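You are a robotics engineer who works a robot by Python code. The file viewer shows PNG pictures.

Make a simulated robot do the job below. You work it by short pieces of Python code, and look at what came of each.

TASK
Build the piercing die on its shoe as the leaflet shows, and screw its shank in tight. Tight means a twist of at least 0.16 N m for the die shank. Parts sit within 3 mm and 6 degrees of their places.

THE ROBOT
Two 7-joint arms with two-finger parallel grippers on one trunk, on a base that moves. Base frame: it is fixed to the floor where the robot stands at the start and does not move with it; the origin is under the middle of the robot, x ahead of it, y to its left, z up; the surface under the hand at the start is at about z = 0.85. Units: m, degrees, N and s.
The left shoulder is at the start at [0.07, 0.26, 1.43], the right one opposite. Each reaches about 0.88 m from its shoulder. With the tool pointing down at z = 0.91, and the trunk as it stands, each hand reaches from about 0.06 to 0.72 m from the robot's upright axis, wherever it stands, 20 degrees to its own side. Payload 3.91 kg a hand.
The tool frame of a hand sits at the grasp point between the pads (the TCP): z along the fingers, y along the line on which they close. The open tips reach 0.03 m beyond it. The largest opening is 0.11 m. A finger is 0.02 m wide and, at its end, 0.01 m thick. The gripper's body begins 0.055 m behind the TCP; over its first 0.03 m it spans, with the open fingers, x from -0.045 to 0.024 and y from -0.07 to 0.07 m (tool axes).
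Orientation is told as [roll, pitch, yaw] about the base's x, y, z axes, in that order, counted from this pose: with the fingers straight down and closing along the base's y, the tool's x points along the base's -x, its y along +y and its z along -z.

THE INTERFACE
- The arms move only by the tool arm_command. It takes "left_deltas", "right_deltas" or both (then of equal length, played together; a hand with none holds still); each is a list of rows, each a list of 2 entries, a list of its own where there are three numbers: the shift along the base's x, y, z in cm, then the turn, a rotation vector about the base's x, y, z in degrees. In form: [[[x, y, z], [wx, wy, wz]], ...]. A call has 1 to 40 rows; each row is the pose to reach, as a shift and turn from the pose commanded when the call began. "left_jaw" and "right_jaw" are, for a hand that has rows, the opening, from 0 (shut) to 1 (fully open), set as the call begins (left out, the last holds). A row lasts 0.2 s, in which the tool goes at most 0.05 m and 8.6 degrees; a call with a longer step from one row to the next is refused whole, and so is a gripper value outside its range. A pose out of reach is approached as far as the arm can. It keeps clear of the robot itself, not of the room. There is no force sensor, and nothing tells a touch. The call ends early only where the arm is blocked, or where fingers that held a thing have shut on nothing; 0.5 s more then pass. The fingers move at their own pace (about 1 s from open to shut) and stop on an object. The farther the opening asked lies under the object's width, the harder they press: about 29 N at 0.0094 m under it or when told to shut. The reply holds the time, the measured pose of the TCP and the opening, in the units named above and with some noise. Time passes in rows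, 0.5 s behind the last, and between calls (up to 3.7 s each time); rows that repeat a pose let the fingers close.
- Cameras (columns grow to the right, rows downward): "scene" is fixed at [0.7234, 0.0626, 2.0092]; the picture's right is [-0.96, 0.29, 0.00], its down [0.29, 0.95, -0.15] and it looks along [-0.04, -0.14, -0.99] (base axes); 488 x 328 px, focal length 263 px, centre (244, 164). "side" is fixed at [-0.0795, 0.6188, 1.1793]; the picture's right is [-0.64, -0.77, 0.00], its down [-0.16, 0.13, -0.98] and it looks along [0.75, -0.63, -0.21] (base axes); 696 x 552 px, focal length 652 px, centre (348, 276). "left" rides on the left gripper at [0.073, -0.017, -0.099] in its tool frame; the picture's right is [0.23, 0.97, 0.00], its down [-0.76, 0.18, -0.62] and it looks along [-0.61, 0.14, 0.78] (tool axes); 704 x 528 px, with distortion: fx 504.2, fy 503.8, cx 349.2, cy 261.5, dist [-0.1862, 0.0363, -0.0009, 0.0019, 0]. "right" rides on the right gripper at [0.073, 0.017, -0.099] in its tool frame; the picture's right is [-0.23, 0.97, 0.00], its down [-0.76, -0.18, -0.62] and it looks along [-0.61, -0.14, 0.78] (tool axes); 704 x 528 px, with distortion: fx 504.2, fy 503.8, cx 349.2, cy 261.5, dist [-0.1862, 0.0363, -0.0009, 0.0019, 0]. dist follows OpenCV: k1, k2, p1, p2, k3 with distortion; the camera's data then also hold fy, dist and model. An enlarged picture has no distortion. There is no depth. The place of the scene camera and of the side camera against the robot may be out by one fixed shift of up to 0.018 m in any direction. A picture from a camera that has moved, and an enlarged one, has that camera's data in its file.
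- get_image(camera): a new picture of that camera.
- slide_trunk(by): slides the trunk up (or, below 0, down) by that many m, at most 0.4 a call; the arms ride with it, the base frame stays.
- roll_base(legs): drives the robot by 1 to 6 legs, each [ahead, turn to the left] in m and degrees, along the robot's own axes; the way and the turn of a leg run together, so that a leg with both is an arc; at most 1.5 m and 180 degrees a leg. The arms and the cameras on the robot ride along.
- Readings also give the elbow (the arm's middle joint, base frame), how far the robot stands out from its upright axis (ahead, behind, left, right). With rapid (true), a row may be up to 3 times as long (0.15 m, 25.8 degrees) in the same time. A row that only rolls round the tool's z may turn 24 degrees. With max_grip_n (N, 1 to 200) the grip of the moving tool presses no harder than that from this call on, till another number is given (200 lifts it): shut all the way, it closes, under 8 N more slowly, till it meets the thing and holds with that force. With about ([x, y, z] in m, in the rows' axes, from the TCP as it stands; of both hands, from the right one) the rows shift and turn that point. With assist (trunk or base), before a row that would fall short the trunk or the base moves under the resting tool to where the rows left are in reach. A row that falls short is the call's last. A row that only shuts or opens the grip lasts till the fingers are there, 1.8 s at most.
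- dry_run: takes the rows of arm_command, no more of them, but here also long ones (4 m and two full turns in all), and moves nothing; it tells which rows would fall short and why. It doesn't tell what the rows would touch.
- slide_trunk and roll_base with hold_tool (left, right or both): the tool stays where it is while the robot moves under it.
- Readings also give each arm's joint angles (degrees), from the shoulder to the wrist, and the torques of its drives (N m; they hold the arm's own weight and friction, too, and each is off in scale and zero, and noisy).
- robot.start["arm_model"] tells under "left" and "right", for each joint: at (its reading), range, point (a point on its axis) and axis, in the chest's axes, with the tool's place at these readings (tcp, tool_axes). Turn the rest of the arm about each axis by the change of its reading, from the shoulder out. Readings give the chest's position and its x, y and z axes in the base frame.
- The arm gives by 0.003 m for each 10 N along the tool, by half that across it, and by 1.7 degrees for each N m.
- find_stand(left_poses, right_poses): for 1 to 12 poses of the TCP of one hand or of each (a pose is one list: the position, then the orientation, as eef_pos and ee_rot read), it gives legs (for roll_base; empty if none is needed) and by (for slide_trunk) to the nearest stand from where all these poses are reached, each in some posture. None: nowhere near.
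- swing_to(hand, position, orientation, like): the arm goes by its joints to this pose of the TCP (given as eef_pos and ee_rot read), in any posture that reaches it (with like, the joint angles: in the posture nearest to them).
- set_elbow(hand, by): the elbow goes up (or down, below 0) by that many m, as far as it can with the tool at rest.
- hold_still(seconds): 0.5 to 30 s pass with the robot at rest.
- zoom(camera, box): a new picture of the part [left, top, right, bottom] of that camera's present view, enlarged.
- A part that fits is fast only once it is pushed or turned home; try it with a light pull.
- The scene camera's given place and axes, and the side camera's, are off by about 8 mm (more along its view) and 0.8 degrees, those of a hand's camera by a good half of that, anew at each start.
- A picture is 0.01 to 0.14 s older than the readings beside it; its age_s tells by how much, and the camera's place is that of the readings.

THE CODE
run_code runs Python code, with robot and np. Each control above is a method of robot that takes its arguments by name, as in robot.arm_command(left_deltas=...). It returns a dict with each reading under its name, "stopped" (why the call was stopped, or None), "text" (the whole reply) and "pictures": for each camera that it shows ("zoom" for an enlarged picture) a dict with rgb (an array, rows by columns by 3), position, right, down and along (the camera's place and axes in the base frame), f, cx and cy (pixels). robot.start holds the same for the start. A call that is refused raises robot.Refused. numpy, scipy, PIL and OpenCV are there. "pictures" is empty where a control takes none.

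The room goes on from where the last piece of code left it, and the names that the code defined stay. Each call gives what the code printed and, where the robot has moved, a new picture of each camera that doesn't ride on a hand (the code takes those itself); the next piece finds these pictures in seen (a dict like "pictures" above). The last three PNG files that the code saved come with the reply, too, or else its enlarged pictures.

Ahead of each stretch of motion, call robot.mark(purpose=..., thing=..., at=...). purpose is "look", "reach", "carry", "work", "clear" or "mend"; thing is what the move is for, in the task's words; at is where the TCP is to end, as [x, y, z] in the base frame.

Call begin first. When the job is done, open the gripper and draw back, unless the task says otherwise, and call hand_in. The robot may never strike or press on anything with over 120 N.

Request:
begin()

```text
The code runs in /workdir/runs/start0.
clock: 0.0
left_eef_pos: [0.6288, 0.1141, 1.0812]
left_ee_rot: [0.0, 0.0, 0.0]
left_finger_gap: 0.1102
left_joint angles: [42.3, -11.5, -5.0, 70.3, -12.5, -114.0, 22.9]
left_joint torques: [20.83, -4.15, -0.15, 6.86, 0.26, -0.52, -0.11]
left_elbow: [0.3415, 0.1808, 1.1776]
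right_eef_pos: [0.5348, -0.3435, 1.1744]
right_ee_rot: [0.0, -0.1, 0.0]
right_finger_gap: 0.1101
right_joint angles: [98.2, 43.8, -101.7, 96.4, -83.4, 5.2, 142.3]
right_joint torques: [19.12, -0.89, 6.4, 0.9, 0.0, -0.03, -0.34]
right_elbow: [0.3618, -0.5013, 1.4662]
trunk travel left (down, up): [-0.94, 0.0]
robot x, y, heading: [0.0034, -0.0001, 0.2]
stands out: [0.679, 0.284, 0.327, 0.576]
chest position: [0.0002, -0.0005, 1.4295]
chest axes: [[1.0, 0.0, -0.0002], [0.0, 1.0, 0.0002], [0.0002, -0.0002, 1.0]]
at 0 s; pictures: scene, side
```

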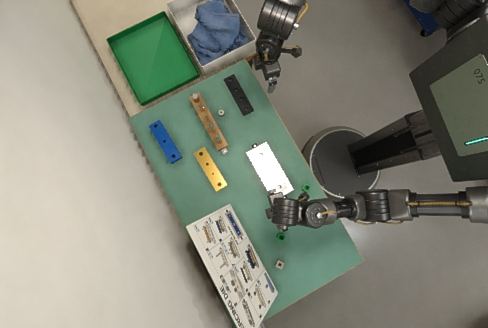

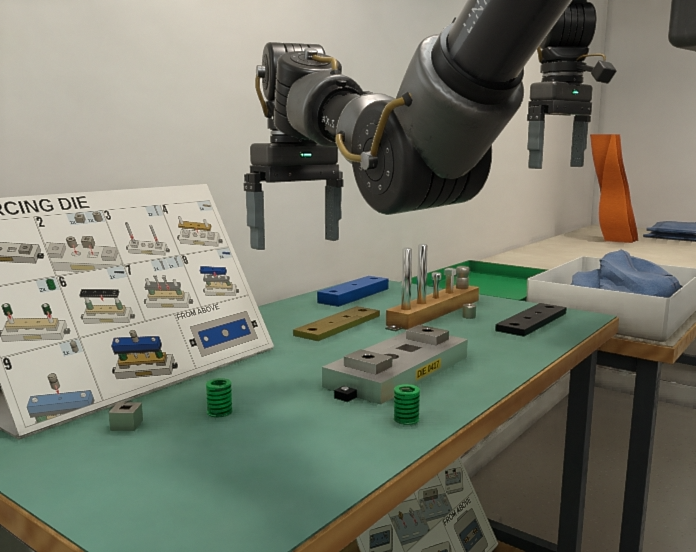

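```python
from PIL import Image
def sv(p,name): Image.fromarray(p['rgb']).save(name)
print(robot.start.keys())
r=robot.zoom(camera='side',box=[0,180,280,440]); sv(r['pictures']['zoom'],'a.png'); print(r['pictures']['zoom']['rgb'].shape)
r=robot.get_image(camera='left'); sv(r['pictures']['left'],'b.png')
r=robot.get_image(camera='right'); sv(r['pictures']['right'],'c.png')
print({k:v for k,v in r['pictures']['right'].items() if k!='rgb'})
```

```text
dict_keys(['stopped', 'text', 'clock', 'left_eef_pos', 'left_ee_rot', 'left_finger_gap', 'left_joint angles', 'left_joint torques', 'left_elbow', 'right_eef_pos', 'right_ee_rot', 'right_finger_gap', 'right_joint angles', 'right_joint torques', 'right_elbow', 'trunk travel left (down, up)', 'robot x, y, heading', 'stands out', 'chest position', 'chest axes', 'pictures', 'arm_model'])
(552, 696, 3)
{'position': array([ 0.4606, -0.3244,  1.2708]), 'right': array([2.288e-01, 9.735e-01, 1.000e-04]), 'down': array([ 0.7614, -0.179 ,  0.6231]), 'along': array([ 0.6066, -0.1424, -0.7821]), 'f': 504.2, 'cx': 349.2, 'cy': 261.5, 'fy': 503.8, 'dist': array([-0.1862,  0.0363, -0.0009,  0.0019,  0.    ]), 'model': 'radial', 'age_s': 0.046}
at 0 s; pictures: a.png, b.png, c.png
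```

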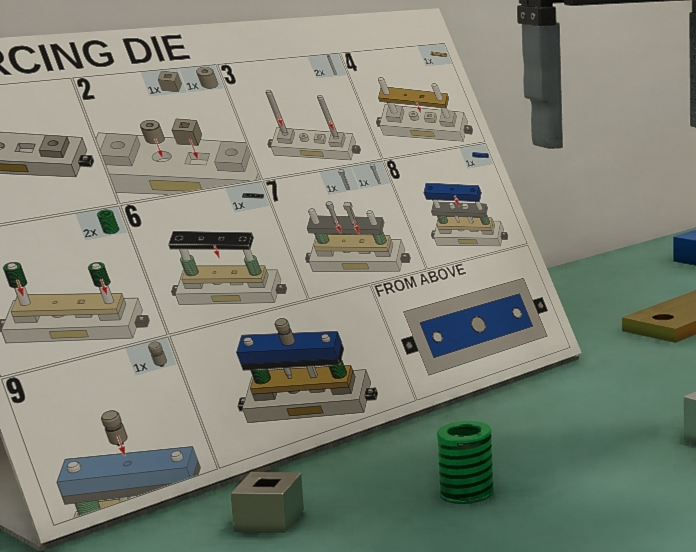

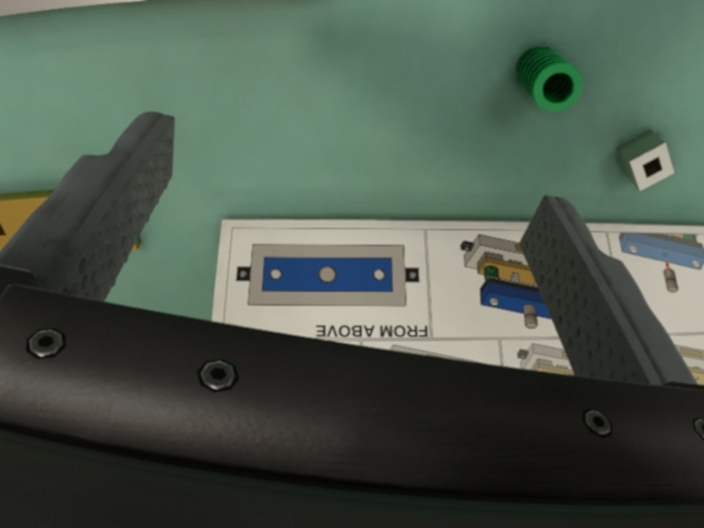

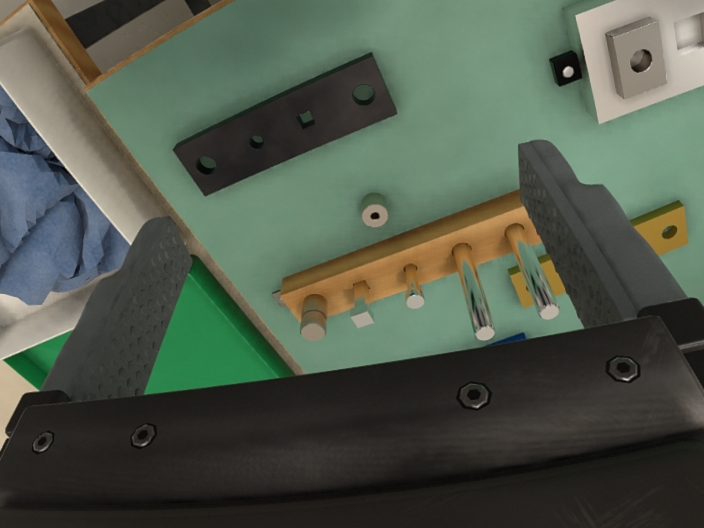

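```python
def zm(cam,box,name):
    r=robot.zoom(camera=cam,box=box); p=r['pictures']['zoom']; sv(p,name); return p
zm('side',[0,200,116,292],'a.png');zm('side',[100,190,230,290],'b.png');zm('side',[0,265,130,365],'c.png')
print(robot.start['arm_model'])
```

```text
{'left': {'at': [42.27, -11.51, -5.02, 70.26, -12.5, -114.02, 22.92], 'range': [[-66.0, 170.0], [-23.0, 147.0], [-147.0, 147.0], [2.0, 144.0], [-84.0, 84.0], [-115.0, 115.0], [-172.0, 172.0]], 'point': [[0.0697, 0.188, 0.0001], [0.0697, 0.2604, 0.0], [0.1445, 0.2377, -0.0822], [0.3417, 0.1821, -0.2531], [0.5634, 0.1429, -0.189], [0.6286, 0.1153, -0.1574], [0.6286, 0.1152, -0.2124]], 'axis': [[0.0, -1.0, 0.0002], [0.7399, 0.0001, 0.6728], [-0.6592, 0.1997, 0.7249], [-0.1985, -0.9761, 0.0884], [-0.3755, 0.159, 0.9131], [-0.3897, -0.9209, 0.0002], [-0.0008, 0.0005, 1.0]], 'slides': [False, False, False, False, False, False, False], 'tcp': [0.6287, 0.1152, -0.3474], 'tool_axes': [[-1.0, 0.0003, -0.0008], [0.0003, 1.0, -0.0005], [0.0008, -0.0005, -1.0]]}, 'right': {'at': [98.19, 43.76, -101.72, 96.35, -83.35, 5.24, 142.31], 'range': [[-66.0, 170.0], [-23.0, 147.0], [-147.0, 147.0], [2.0, 144.0], [-84.0, 84.0], [-115.0, 115.0], [-172.0, 172.0]], 'point': [[0.0697, -0.1876, 0.0001], [0.0697, -0.2599, 0.0001], [0.1509, -0.3384, 0.0118], [0.3619, -0.4997, 0.0359], [0.5293, -0.3377, 0.0119], [0.5348, -0.342, -0.0653], [0.5348, -0.342, -0.1203]], 'axis': [[0.0, -1.0, 0.0002], [0.1426, -0.0002, -0.9898], [0.7149, -0.6916, 0.1031], [-0.0006, 0.1469, 0.9892], [0.7879, -0.6091, 0.0909], [0.6116, 0.7911, -0.0001], [-0.0004, 0.0001, -1.0]], 'slides': [False, False, False, False, False, False, False], 'tcp': [0.5348, -0.342, -0.2553], 'tool_axes': [[-1.0, 0.0003, 0.0004], [0.0003, 1.0, 0.0001], [-0.0004, 0.0001, -1.0]]}}
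at 0 s; pictures: a.png, b.png, c.png
```

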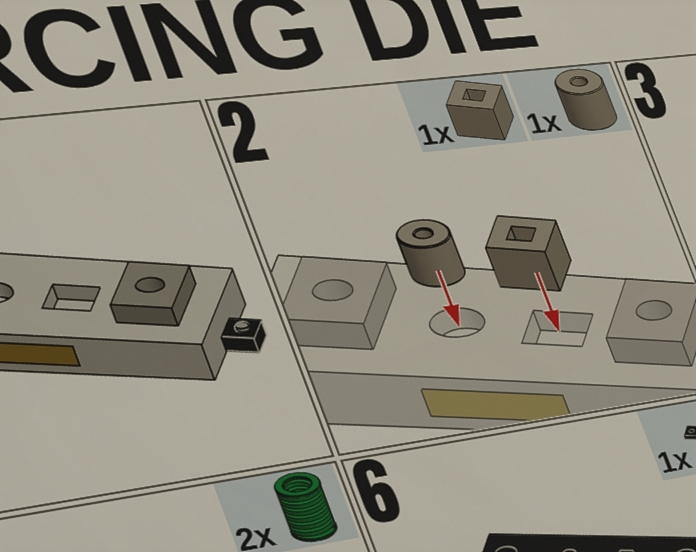

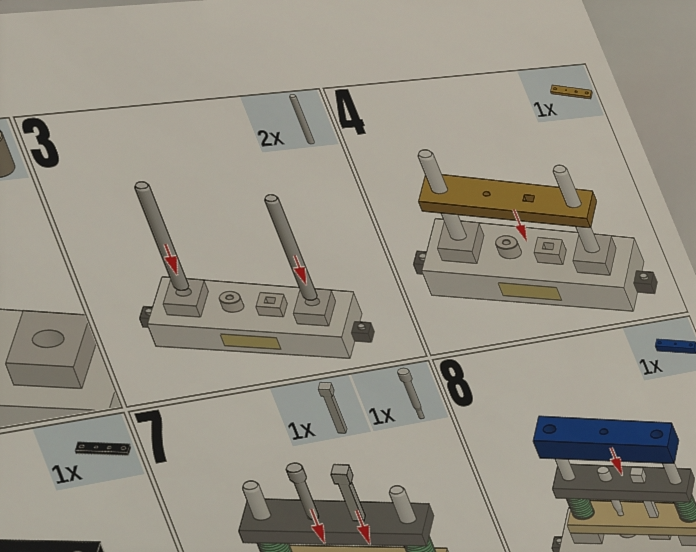

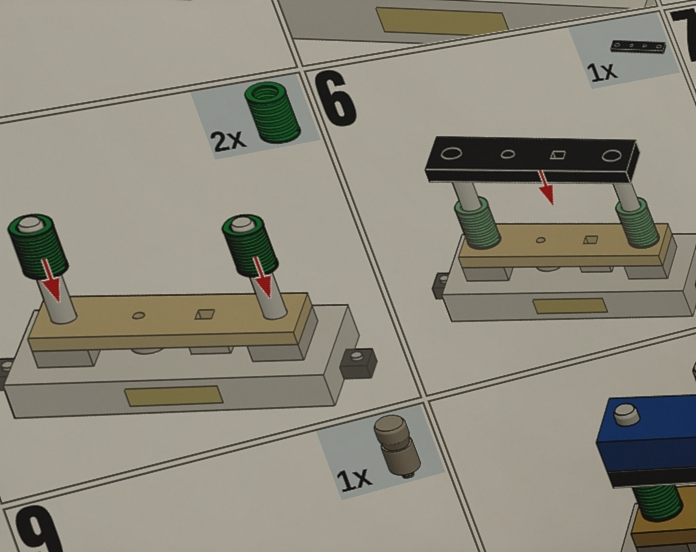

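```python
zm('side',[125,240,245,332],'a.png');zm('side',[85,300,205,400],'b.png');zm('side',[165,285,280,375],'c.png')
```

```text
at 0 s; pictures: a.png, b.png, c.png
```

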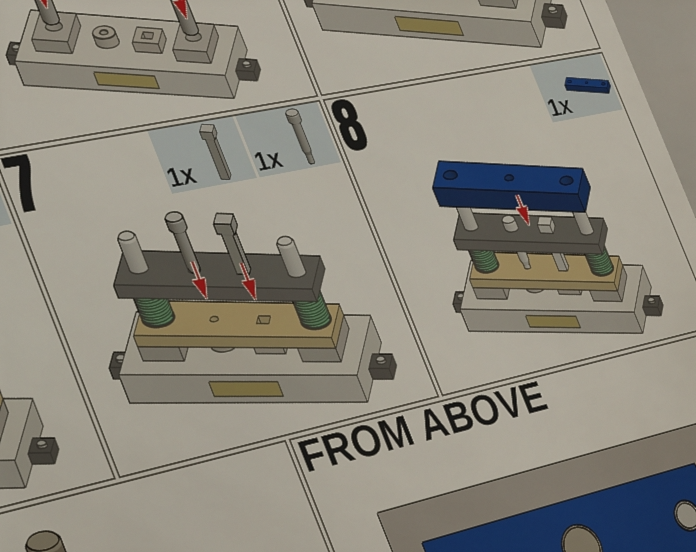

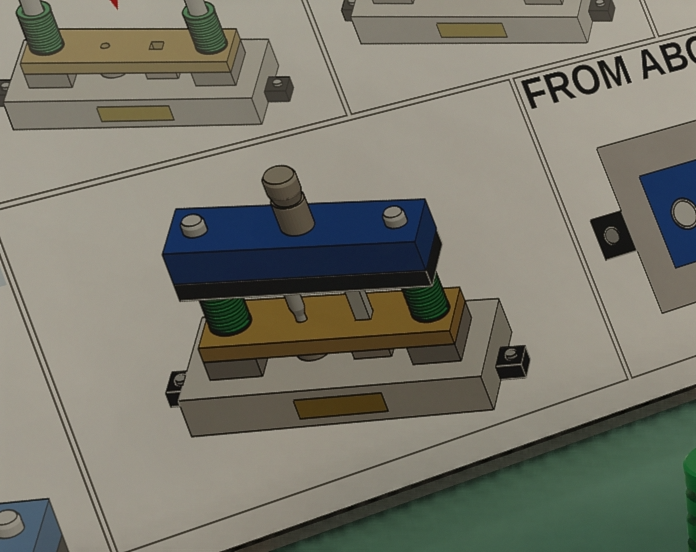

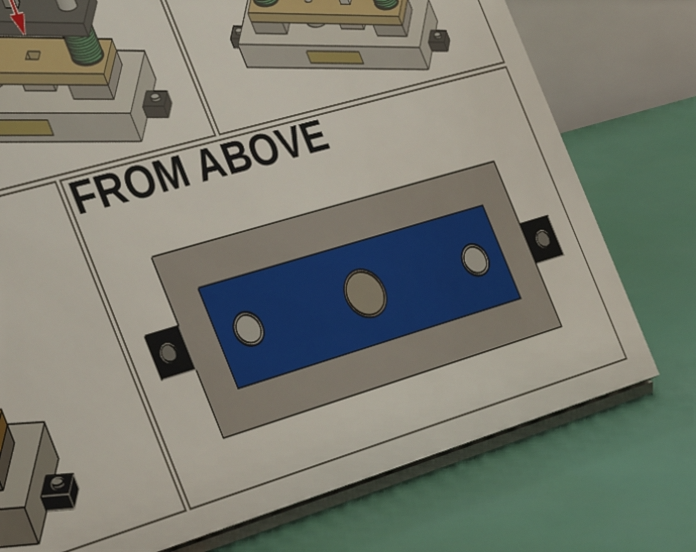

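```python
zm('side',[310,310,480,430],'a.png');zm('side',[370,235,500,340],'b.png');zm('scene',[130,60,330,220],'c.png')
```

```text
at 0 s; pictures: a.png, b.png, c.png
```

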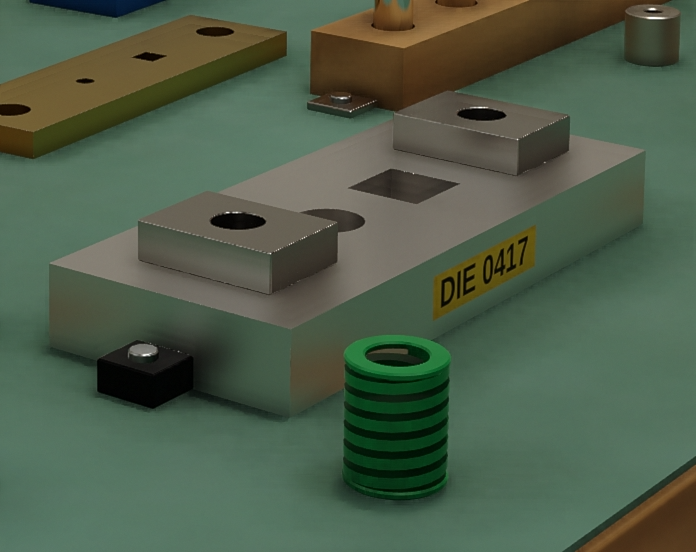

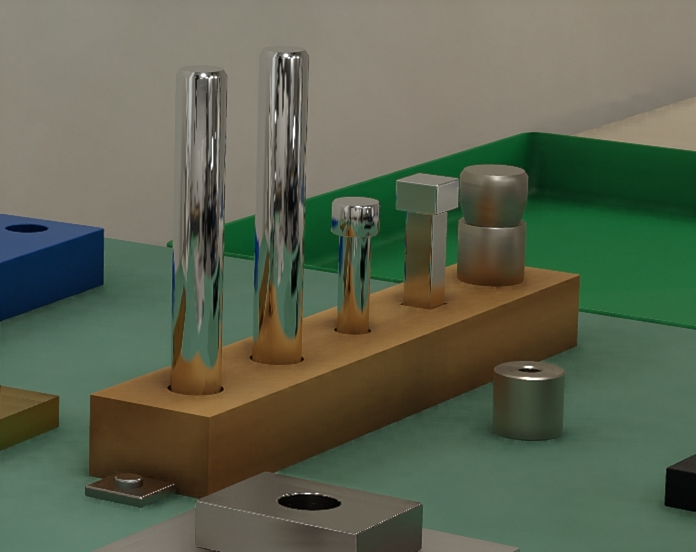

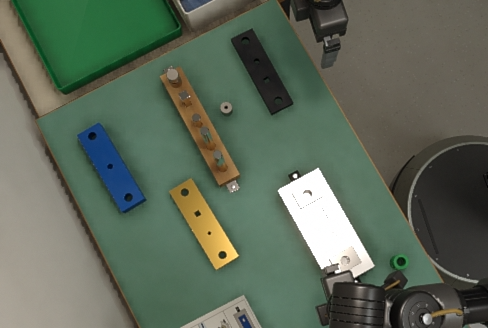

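```python
Z={}
Z['under']=zm('side',[350,445,510,552],'a.png')
Z['sc_shoe']=zm('scene',[225,135,325,205],'b.png')
Z['sc_left']=zm('scene',[230,195,340,285],'c.png')
for k in Z: print(k,{a:b for a,b in Z[k].items() if a!='rgb'},Z[k]['rgb'].shape)
for k,p in robot.start['pictures'].items(): print(k,{a:b for a,b in p.items() if a!='rgb'})
```

```text
under {'position': array([-0.0795,  0.6188,  1.1793]), 'right': array([-0.6396, -0.7687,  0.    ]), 'down': array([-0.1583,  0.1317, -0.9786]), 'along': array([ 0.7523, -0.6259, -0.206 ]), 'f': 2836.4, 'cx': -8.7, 'cy': -648.6, 'age_s': 0.016} (552, 696, 3)
sc_shoe {'position': array([0.7234, 0.0626, 2.0092]), 'right': array([-0.9575,  0.2885,  0.    ]), 'down': array([ 0.2852,  0.9466, -0.1502]), 'along': array([-0.0433, -0.1438, -0.9887]), 'f': 1231.3, 'cx': 98.7, 'cy': 135.9, 'age_s': 0.046} (328, 488, 3)
sc_left {'position': array([0.7234, 0.0626, 2.0092]), 'right': array([-0.9575,  0.2885,  0.    ]), 'down': array([ 0.2852,  0.9466, -0.1502]), 'along': array([-0.0433, -0.1438, -0.9887]), 'f': 957.7, 'cx': 94.6, 'cy': -113.0, 'age_s': 0.046} (328, 488, 3)
scene {'position': array([0.7234, 0.0626, 2.0092]), 'right': array([-0.9575,  0.2885,  0.    ]), 'down': array([ 0.2852,  0.9466, -0.1502]), 'along': array([-0.0433, -0.1438, -0.9887]), 'f': 262.8, 'cx': 244.0, 'cy': 164.0, 'age_s': 0.046}
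right {'position': array([ 0.4606, -0.3244,  1.2708]), 'right': array([2.288e-01, 9.735e-01, 1.000e-04]), 'down': array([ 0.7614, -0.179 ,  0.6231]), 'along': array([ 0.6066, -0.1424, -0.7821]), 'f': 504.2, 'cx': 349.2, 'cy': 261.5, 'fy': 503.8, 'dist': array([-0.1862,  0.0363, -0.0009,  0.0019,  0.    ]), 'model': 'radial', 'age_s': 0.046}
left {'position': array([0.5558, 0.0983, 1.181 ]), 'right': array([-2.263e-01,  9.740e-01, -2.000e-04]), 'down': array([0.7624, 0.1773, 0.6222]), 'along': array([ 0.6061,  0.1407, -0.7828]), 'f': 504.2, 'cx': 349.2, 'cy': 261.5, 'fy': 503.8, 'dist': array([-0.1862,  0.0363, -0.0009,  0.0019,  0.    ]), 'model': 'radial', 'age_s': 0.035}
side {'position': array([-0.0795,  0.6188,  1.1793]), 'right': array([-0.6396, -0.7687,  0.    ]), 'down': array([-0.1583,  0.1317, -0.9786]), 'along': array([ 0.7523, -0.6259, -0.206 ]), 'f': 652.1, 'cx': 348.0, 'cy': 276.0, 'age_s': 0.016}
at 0 s; pictures: a.png, b.png, c.png
```

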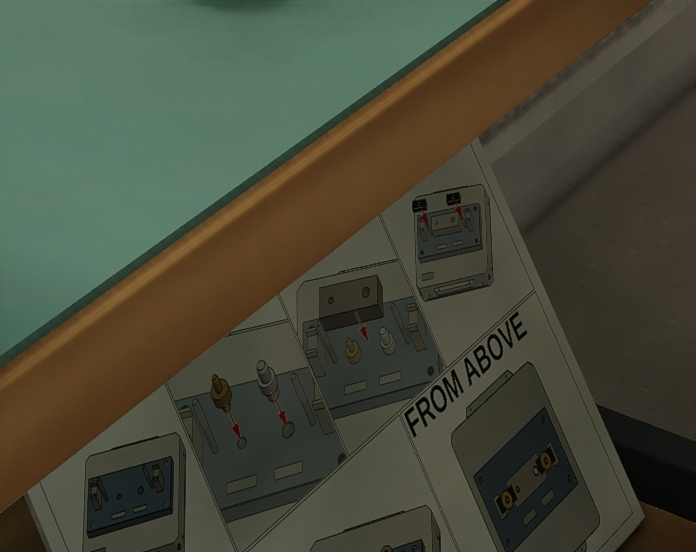

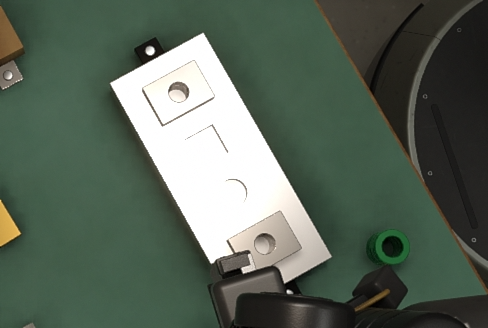

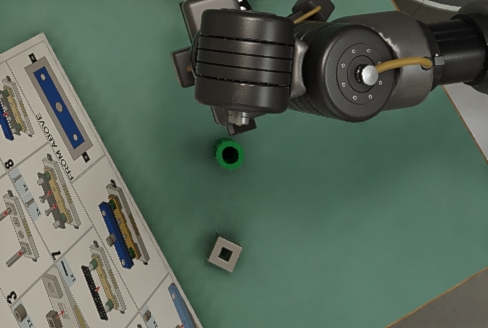

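```python
Z['r_shoe']=zm('right',[524,0,704,135],'a.png')
Z['r_rack']=zm('right',[260,170,580,370],'b.png')
Z['r_black']=zm('right',[160,30,420,230],'c.png')
for k in ['r_shoe','r_rack','r_black']: print(k,{a:b for a,b in Z[k].items() if a!='rgb'},Z[k]['rgb'].shape)
```

```text
r_shoe {'position': array([ 0.4606, -0.3244,  1.2708]), 'right': array([2.288e-01, 9.735e-01, 1.000e-04]), 'down': array([ 0.7614, -0.179 ,  0.6231]), 'along': array([ 0.6066, -0.1424, -0.7821]), 'f': 1493.0, 'cx': -533.2, 'cy': 912.1, 'age_s': 0.046} (525, 704, 3)
r_rack {'position': array([ 0.4606, -0.3244,  1.2708]), 'right': array([2.288e-01, 9.735e-01, 1.000e-04]), 'down': array([ 0.7614, -0.179 ,  0.6231]), 'along': array([ 0.6066, -0.1424, -0.7821]), 'f': 1066.1, 'cx': 191.7, 'cy': 242.7, 'age_s': 0.046} (525, 704, 3)
r_black {'position': array([ 0.4606, -0.3244,  1.2708]), 'right': array([2.288e-01, 9.735e-01, 1.000e-04]), 'down': array([ 0.7614, -0.179 ,  0.6231]), 'along': array([ 0.6066, -0.1424, -0.7821]), 'f': 1217.0, 'cx': 509.1, 'cy': 600.9, 'age_s': 0.046} (525, 704, 3)
at 0 s; pictures: a.png, b.png, c.png
```

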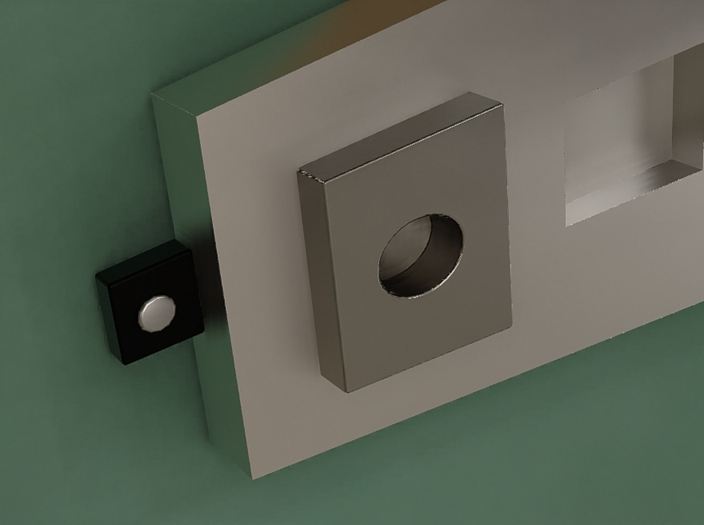

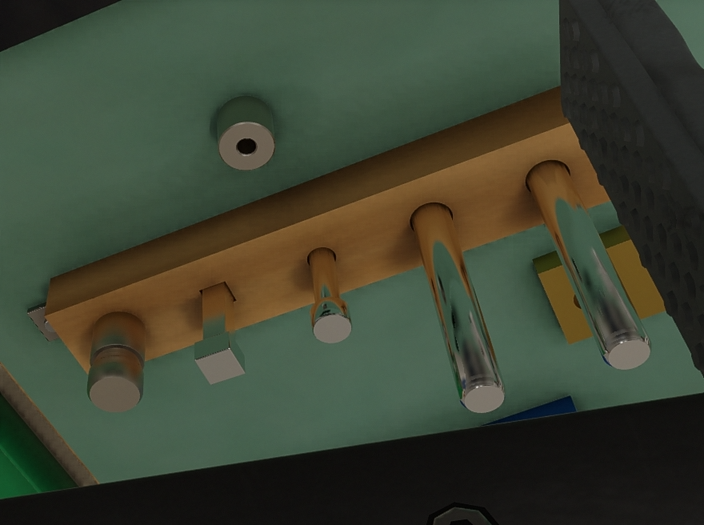

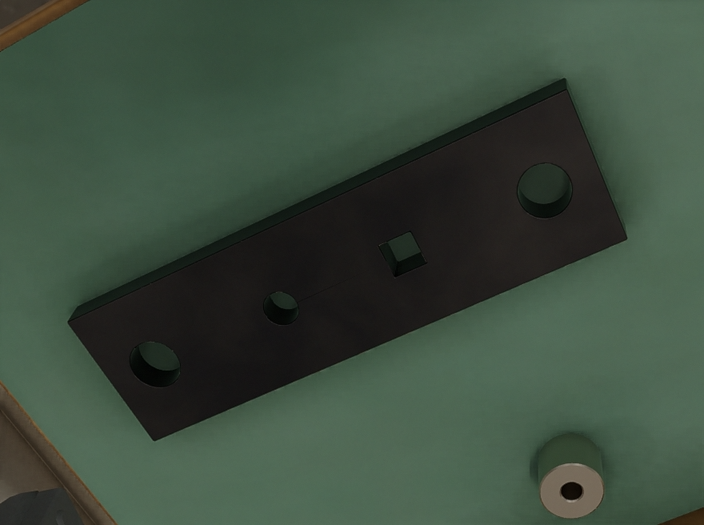

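```python
Z['sc_rack']=zm('scene',[165,88,269,158],'a.png')
Z['sc_brass']=zm('scene',[170,142,250,196],'b.png')
Z['sc_blue']=zm('scene',[126,116,206,170],'c.png')
for n,k in zip('abc',['sc_rack','sc_brass','sc_blue']):
    Image.fromarray(Z[k]['rgb']).resize((976,656),Image.BICUBIC).save(n+'.png')
```

```text
at 0 s; pictures: a.png, b.png, c.png
```

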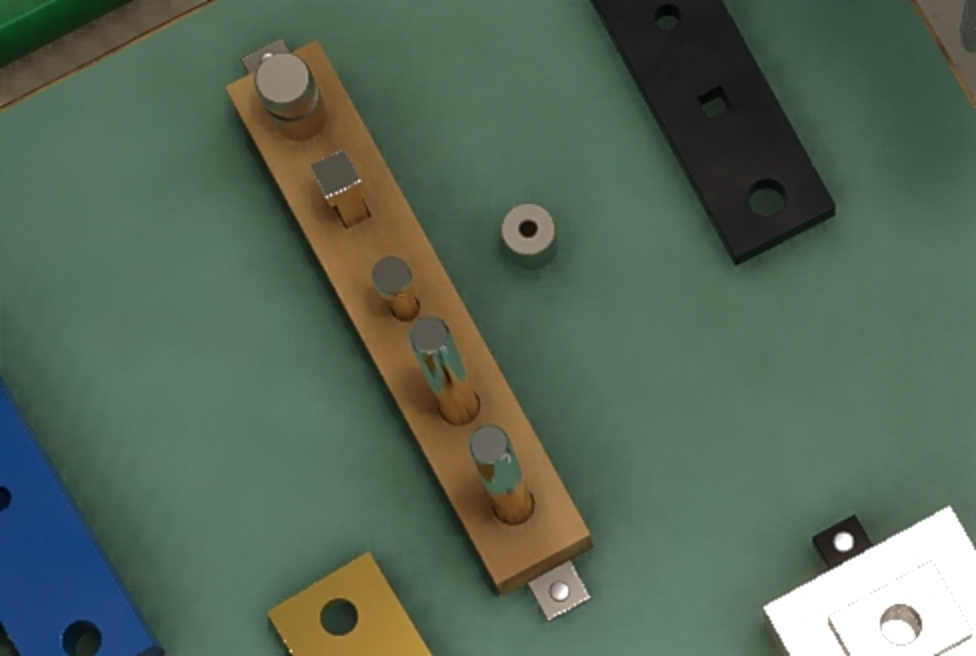

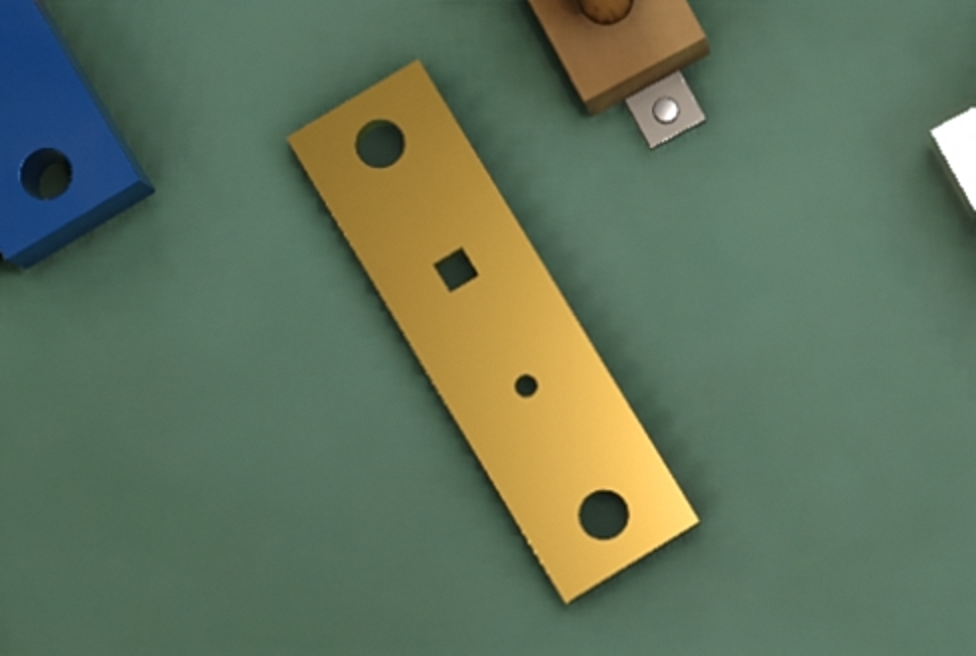

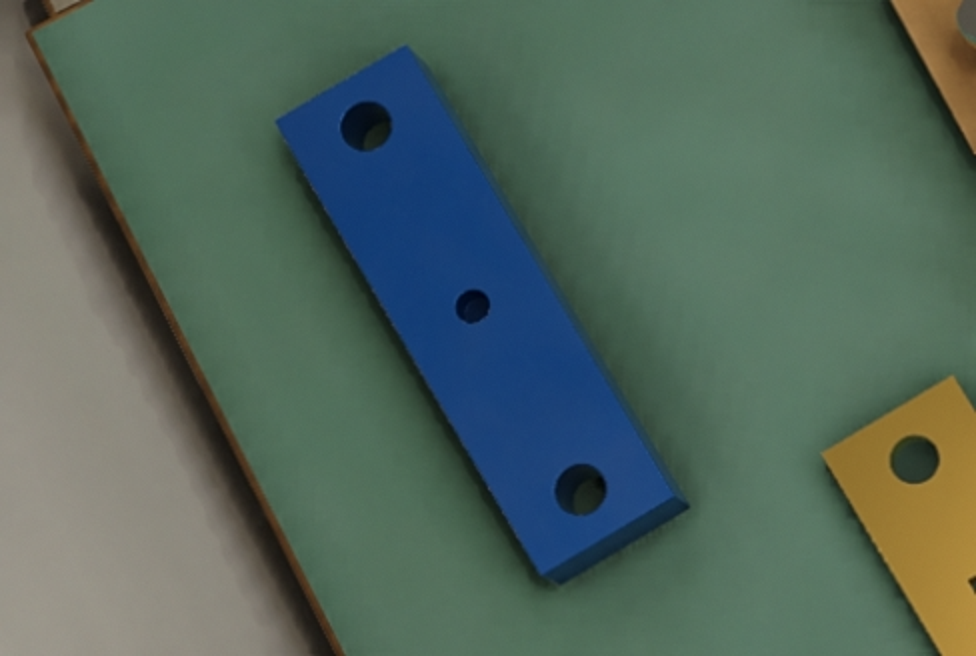

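```python
Z['si_shoe']=zm('side',[310,310,480,430],'a.png')
Z['si_rack']=zm('side',[370,235,500,340],'a.png')
Z['si_plates']=zm('side',[284,262,400,354],'a.png')
Z['si_black']=zm('side',[456,270,572,362],'b.png')
Z['si_left']=zm('side',[100,350,240,450],'c.png')
```

```text
at 0 s; pictures: a.png, b.png, c.png
```

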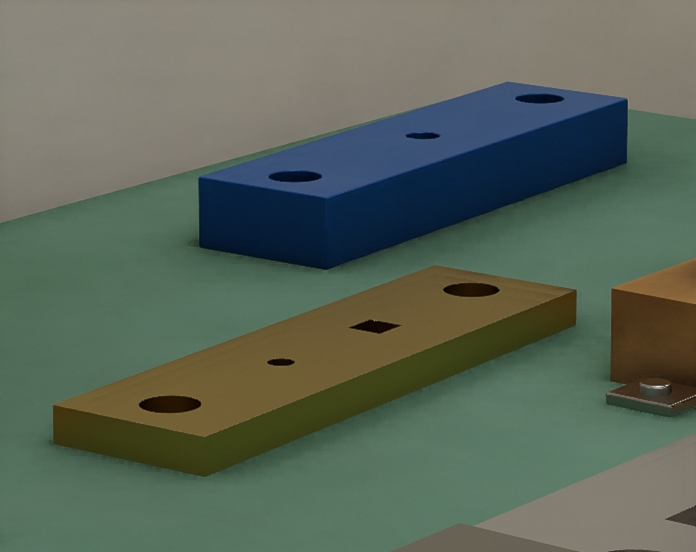

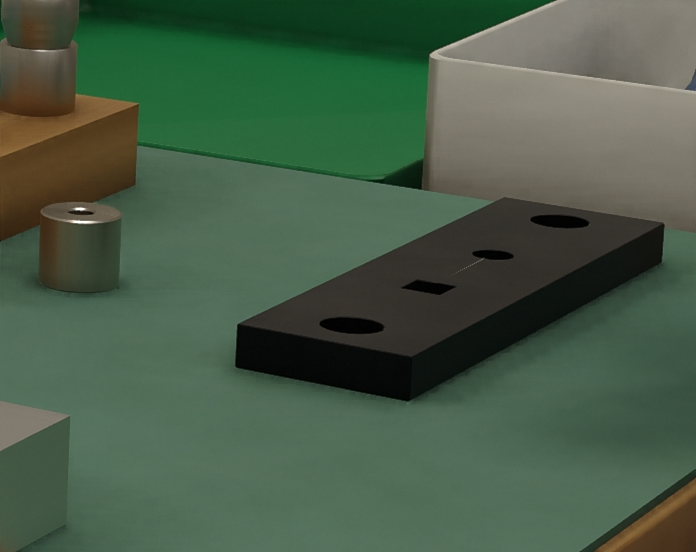

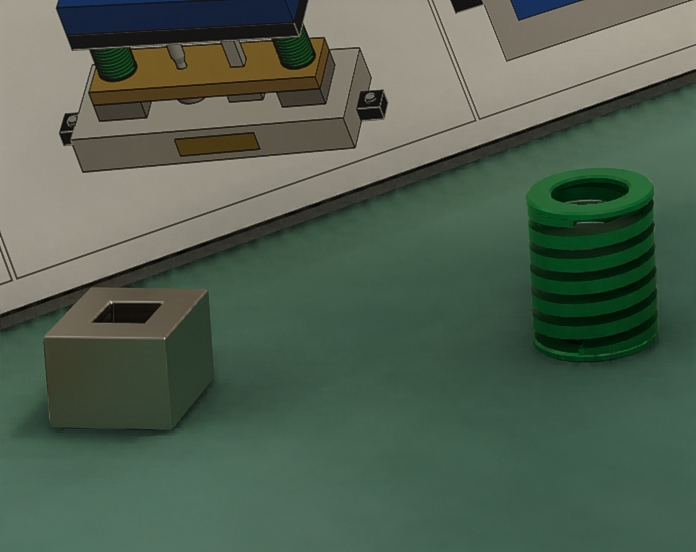

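```python
Z['si_lf']=zm('side',[234,164,350,256],'a.png')
Z['si_rf']=zm('side',[500,85,616,177],'b.png')
Z['l_parts']=zm('left',[490,35,704,195],'c.png')
```

```text
at 0 s; pictures: a.png, b.png, c.png
```

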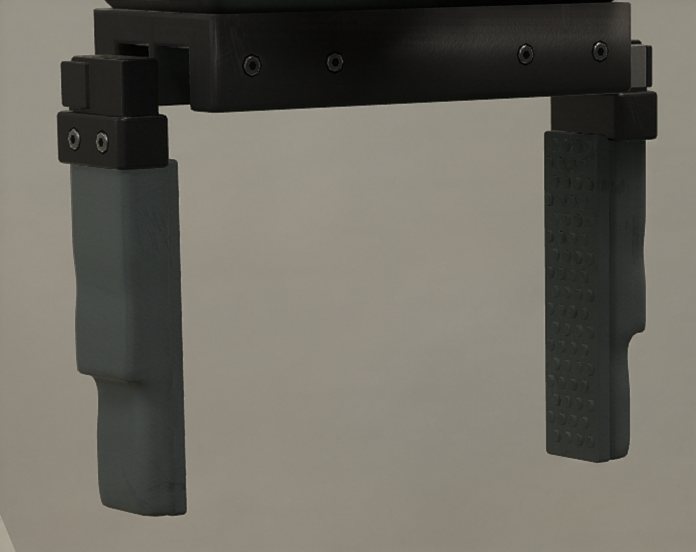

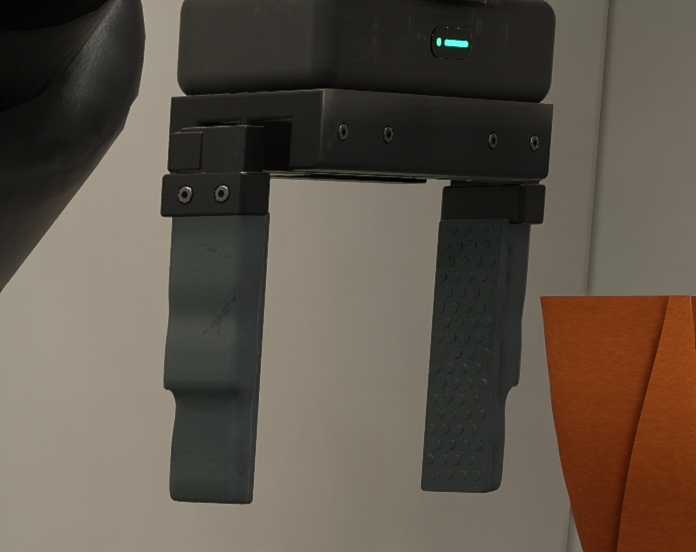

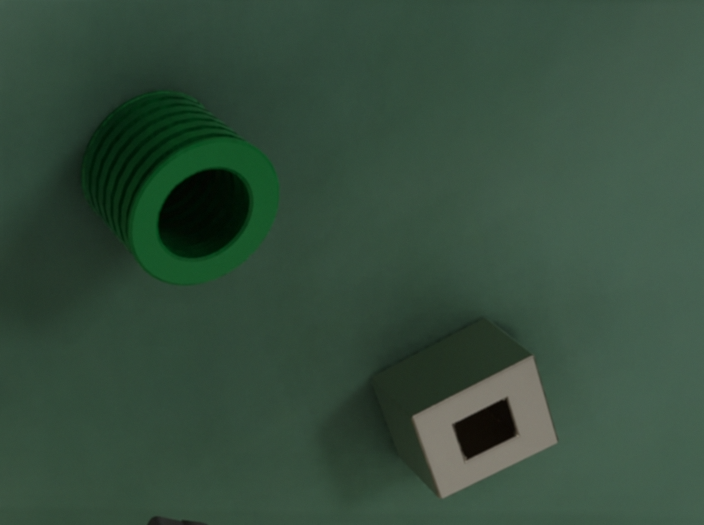

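```python
Z['l_f1']=zm('left',[60,90,220,210],'a.png')
Z['l_f2']=zm('left',[480,180,640,300],'b.png')
Z['sc_black']=zm('scene',[196,66,276,120],'c.png')
Image.fromarray(Z['sc_black']['rgb']).resize((976,656),Image.BICUBIC).save('c.png')
```

```text
at 0 s; pictures: a.png, b.png, c.png
```

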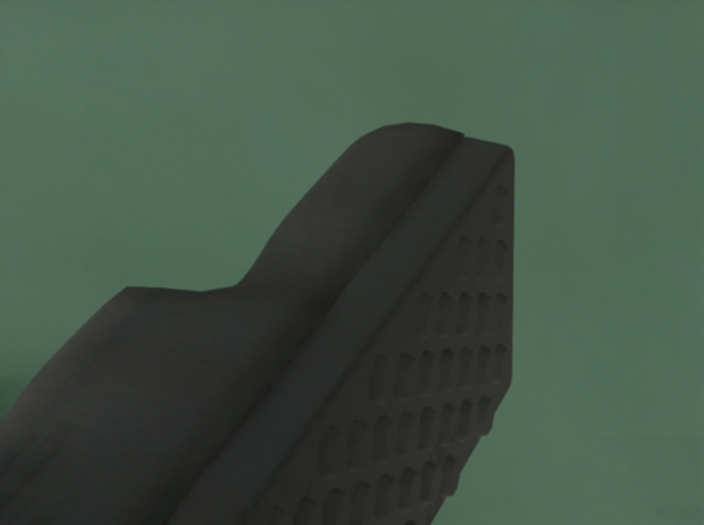

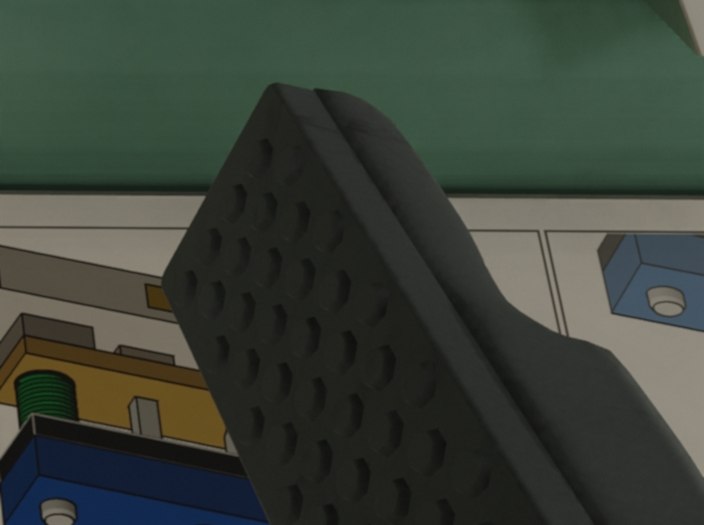

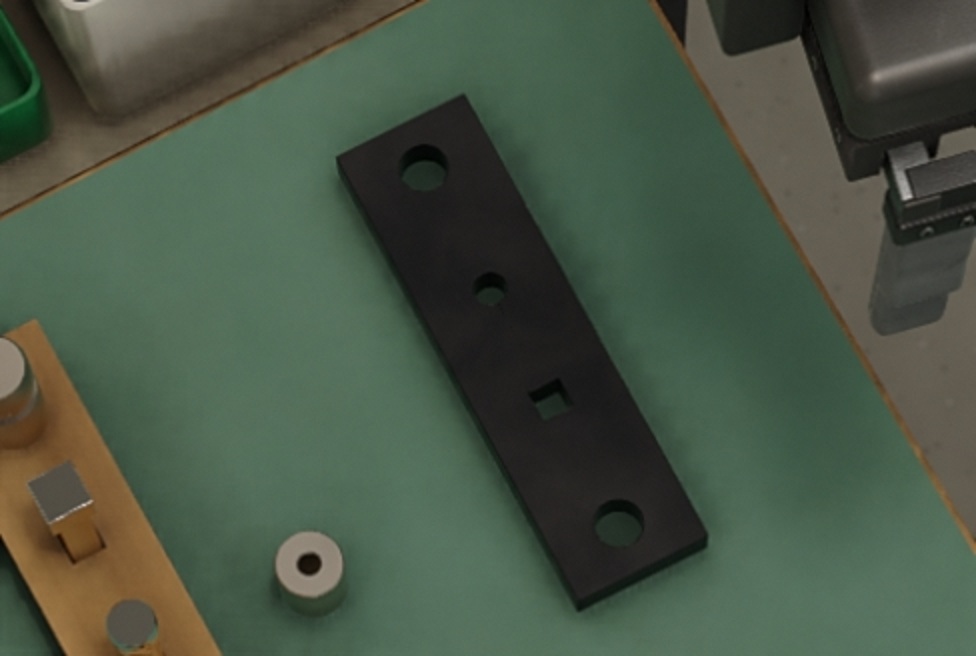

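```python
Z['r_f1']=zm('right',[70,195,230,315],'a.png')
Z['r_f2']=zm('right',[470,120,630,240],'b.png')
r=robot.get_image(camera='right'); print(r['text'])
```

```text
taken
at 0 s; pictures: a.png, b.png
```

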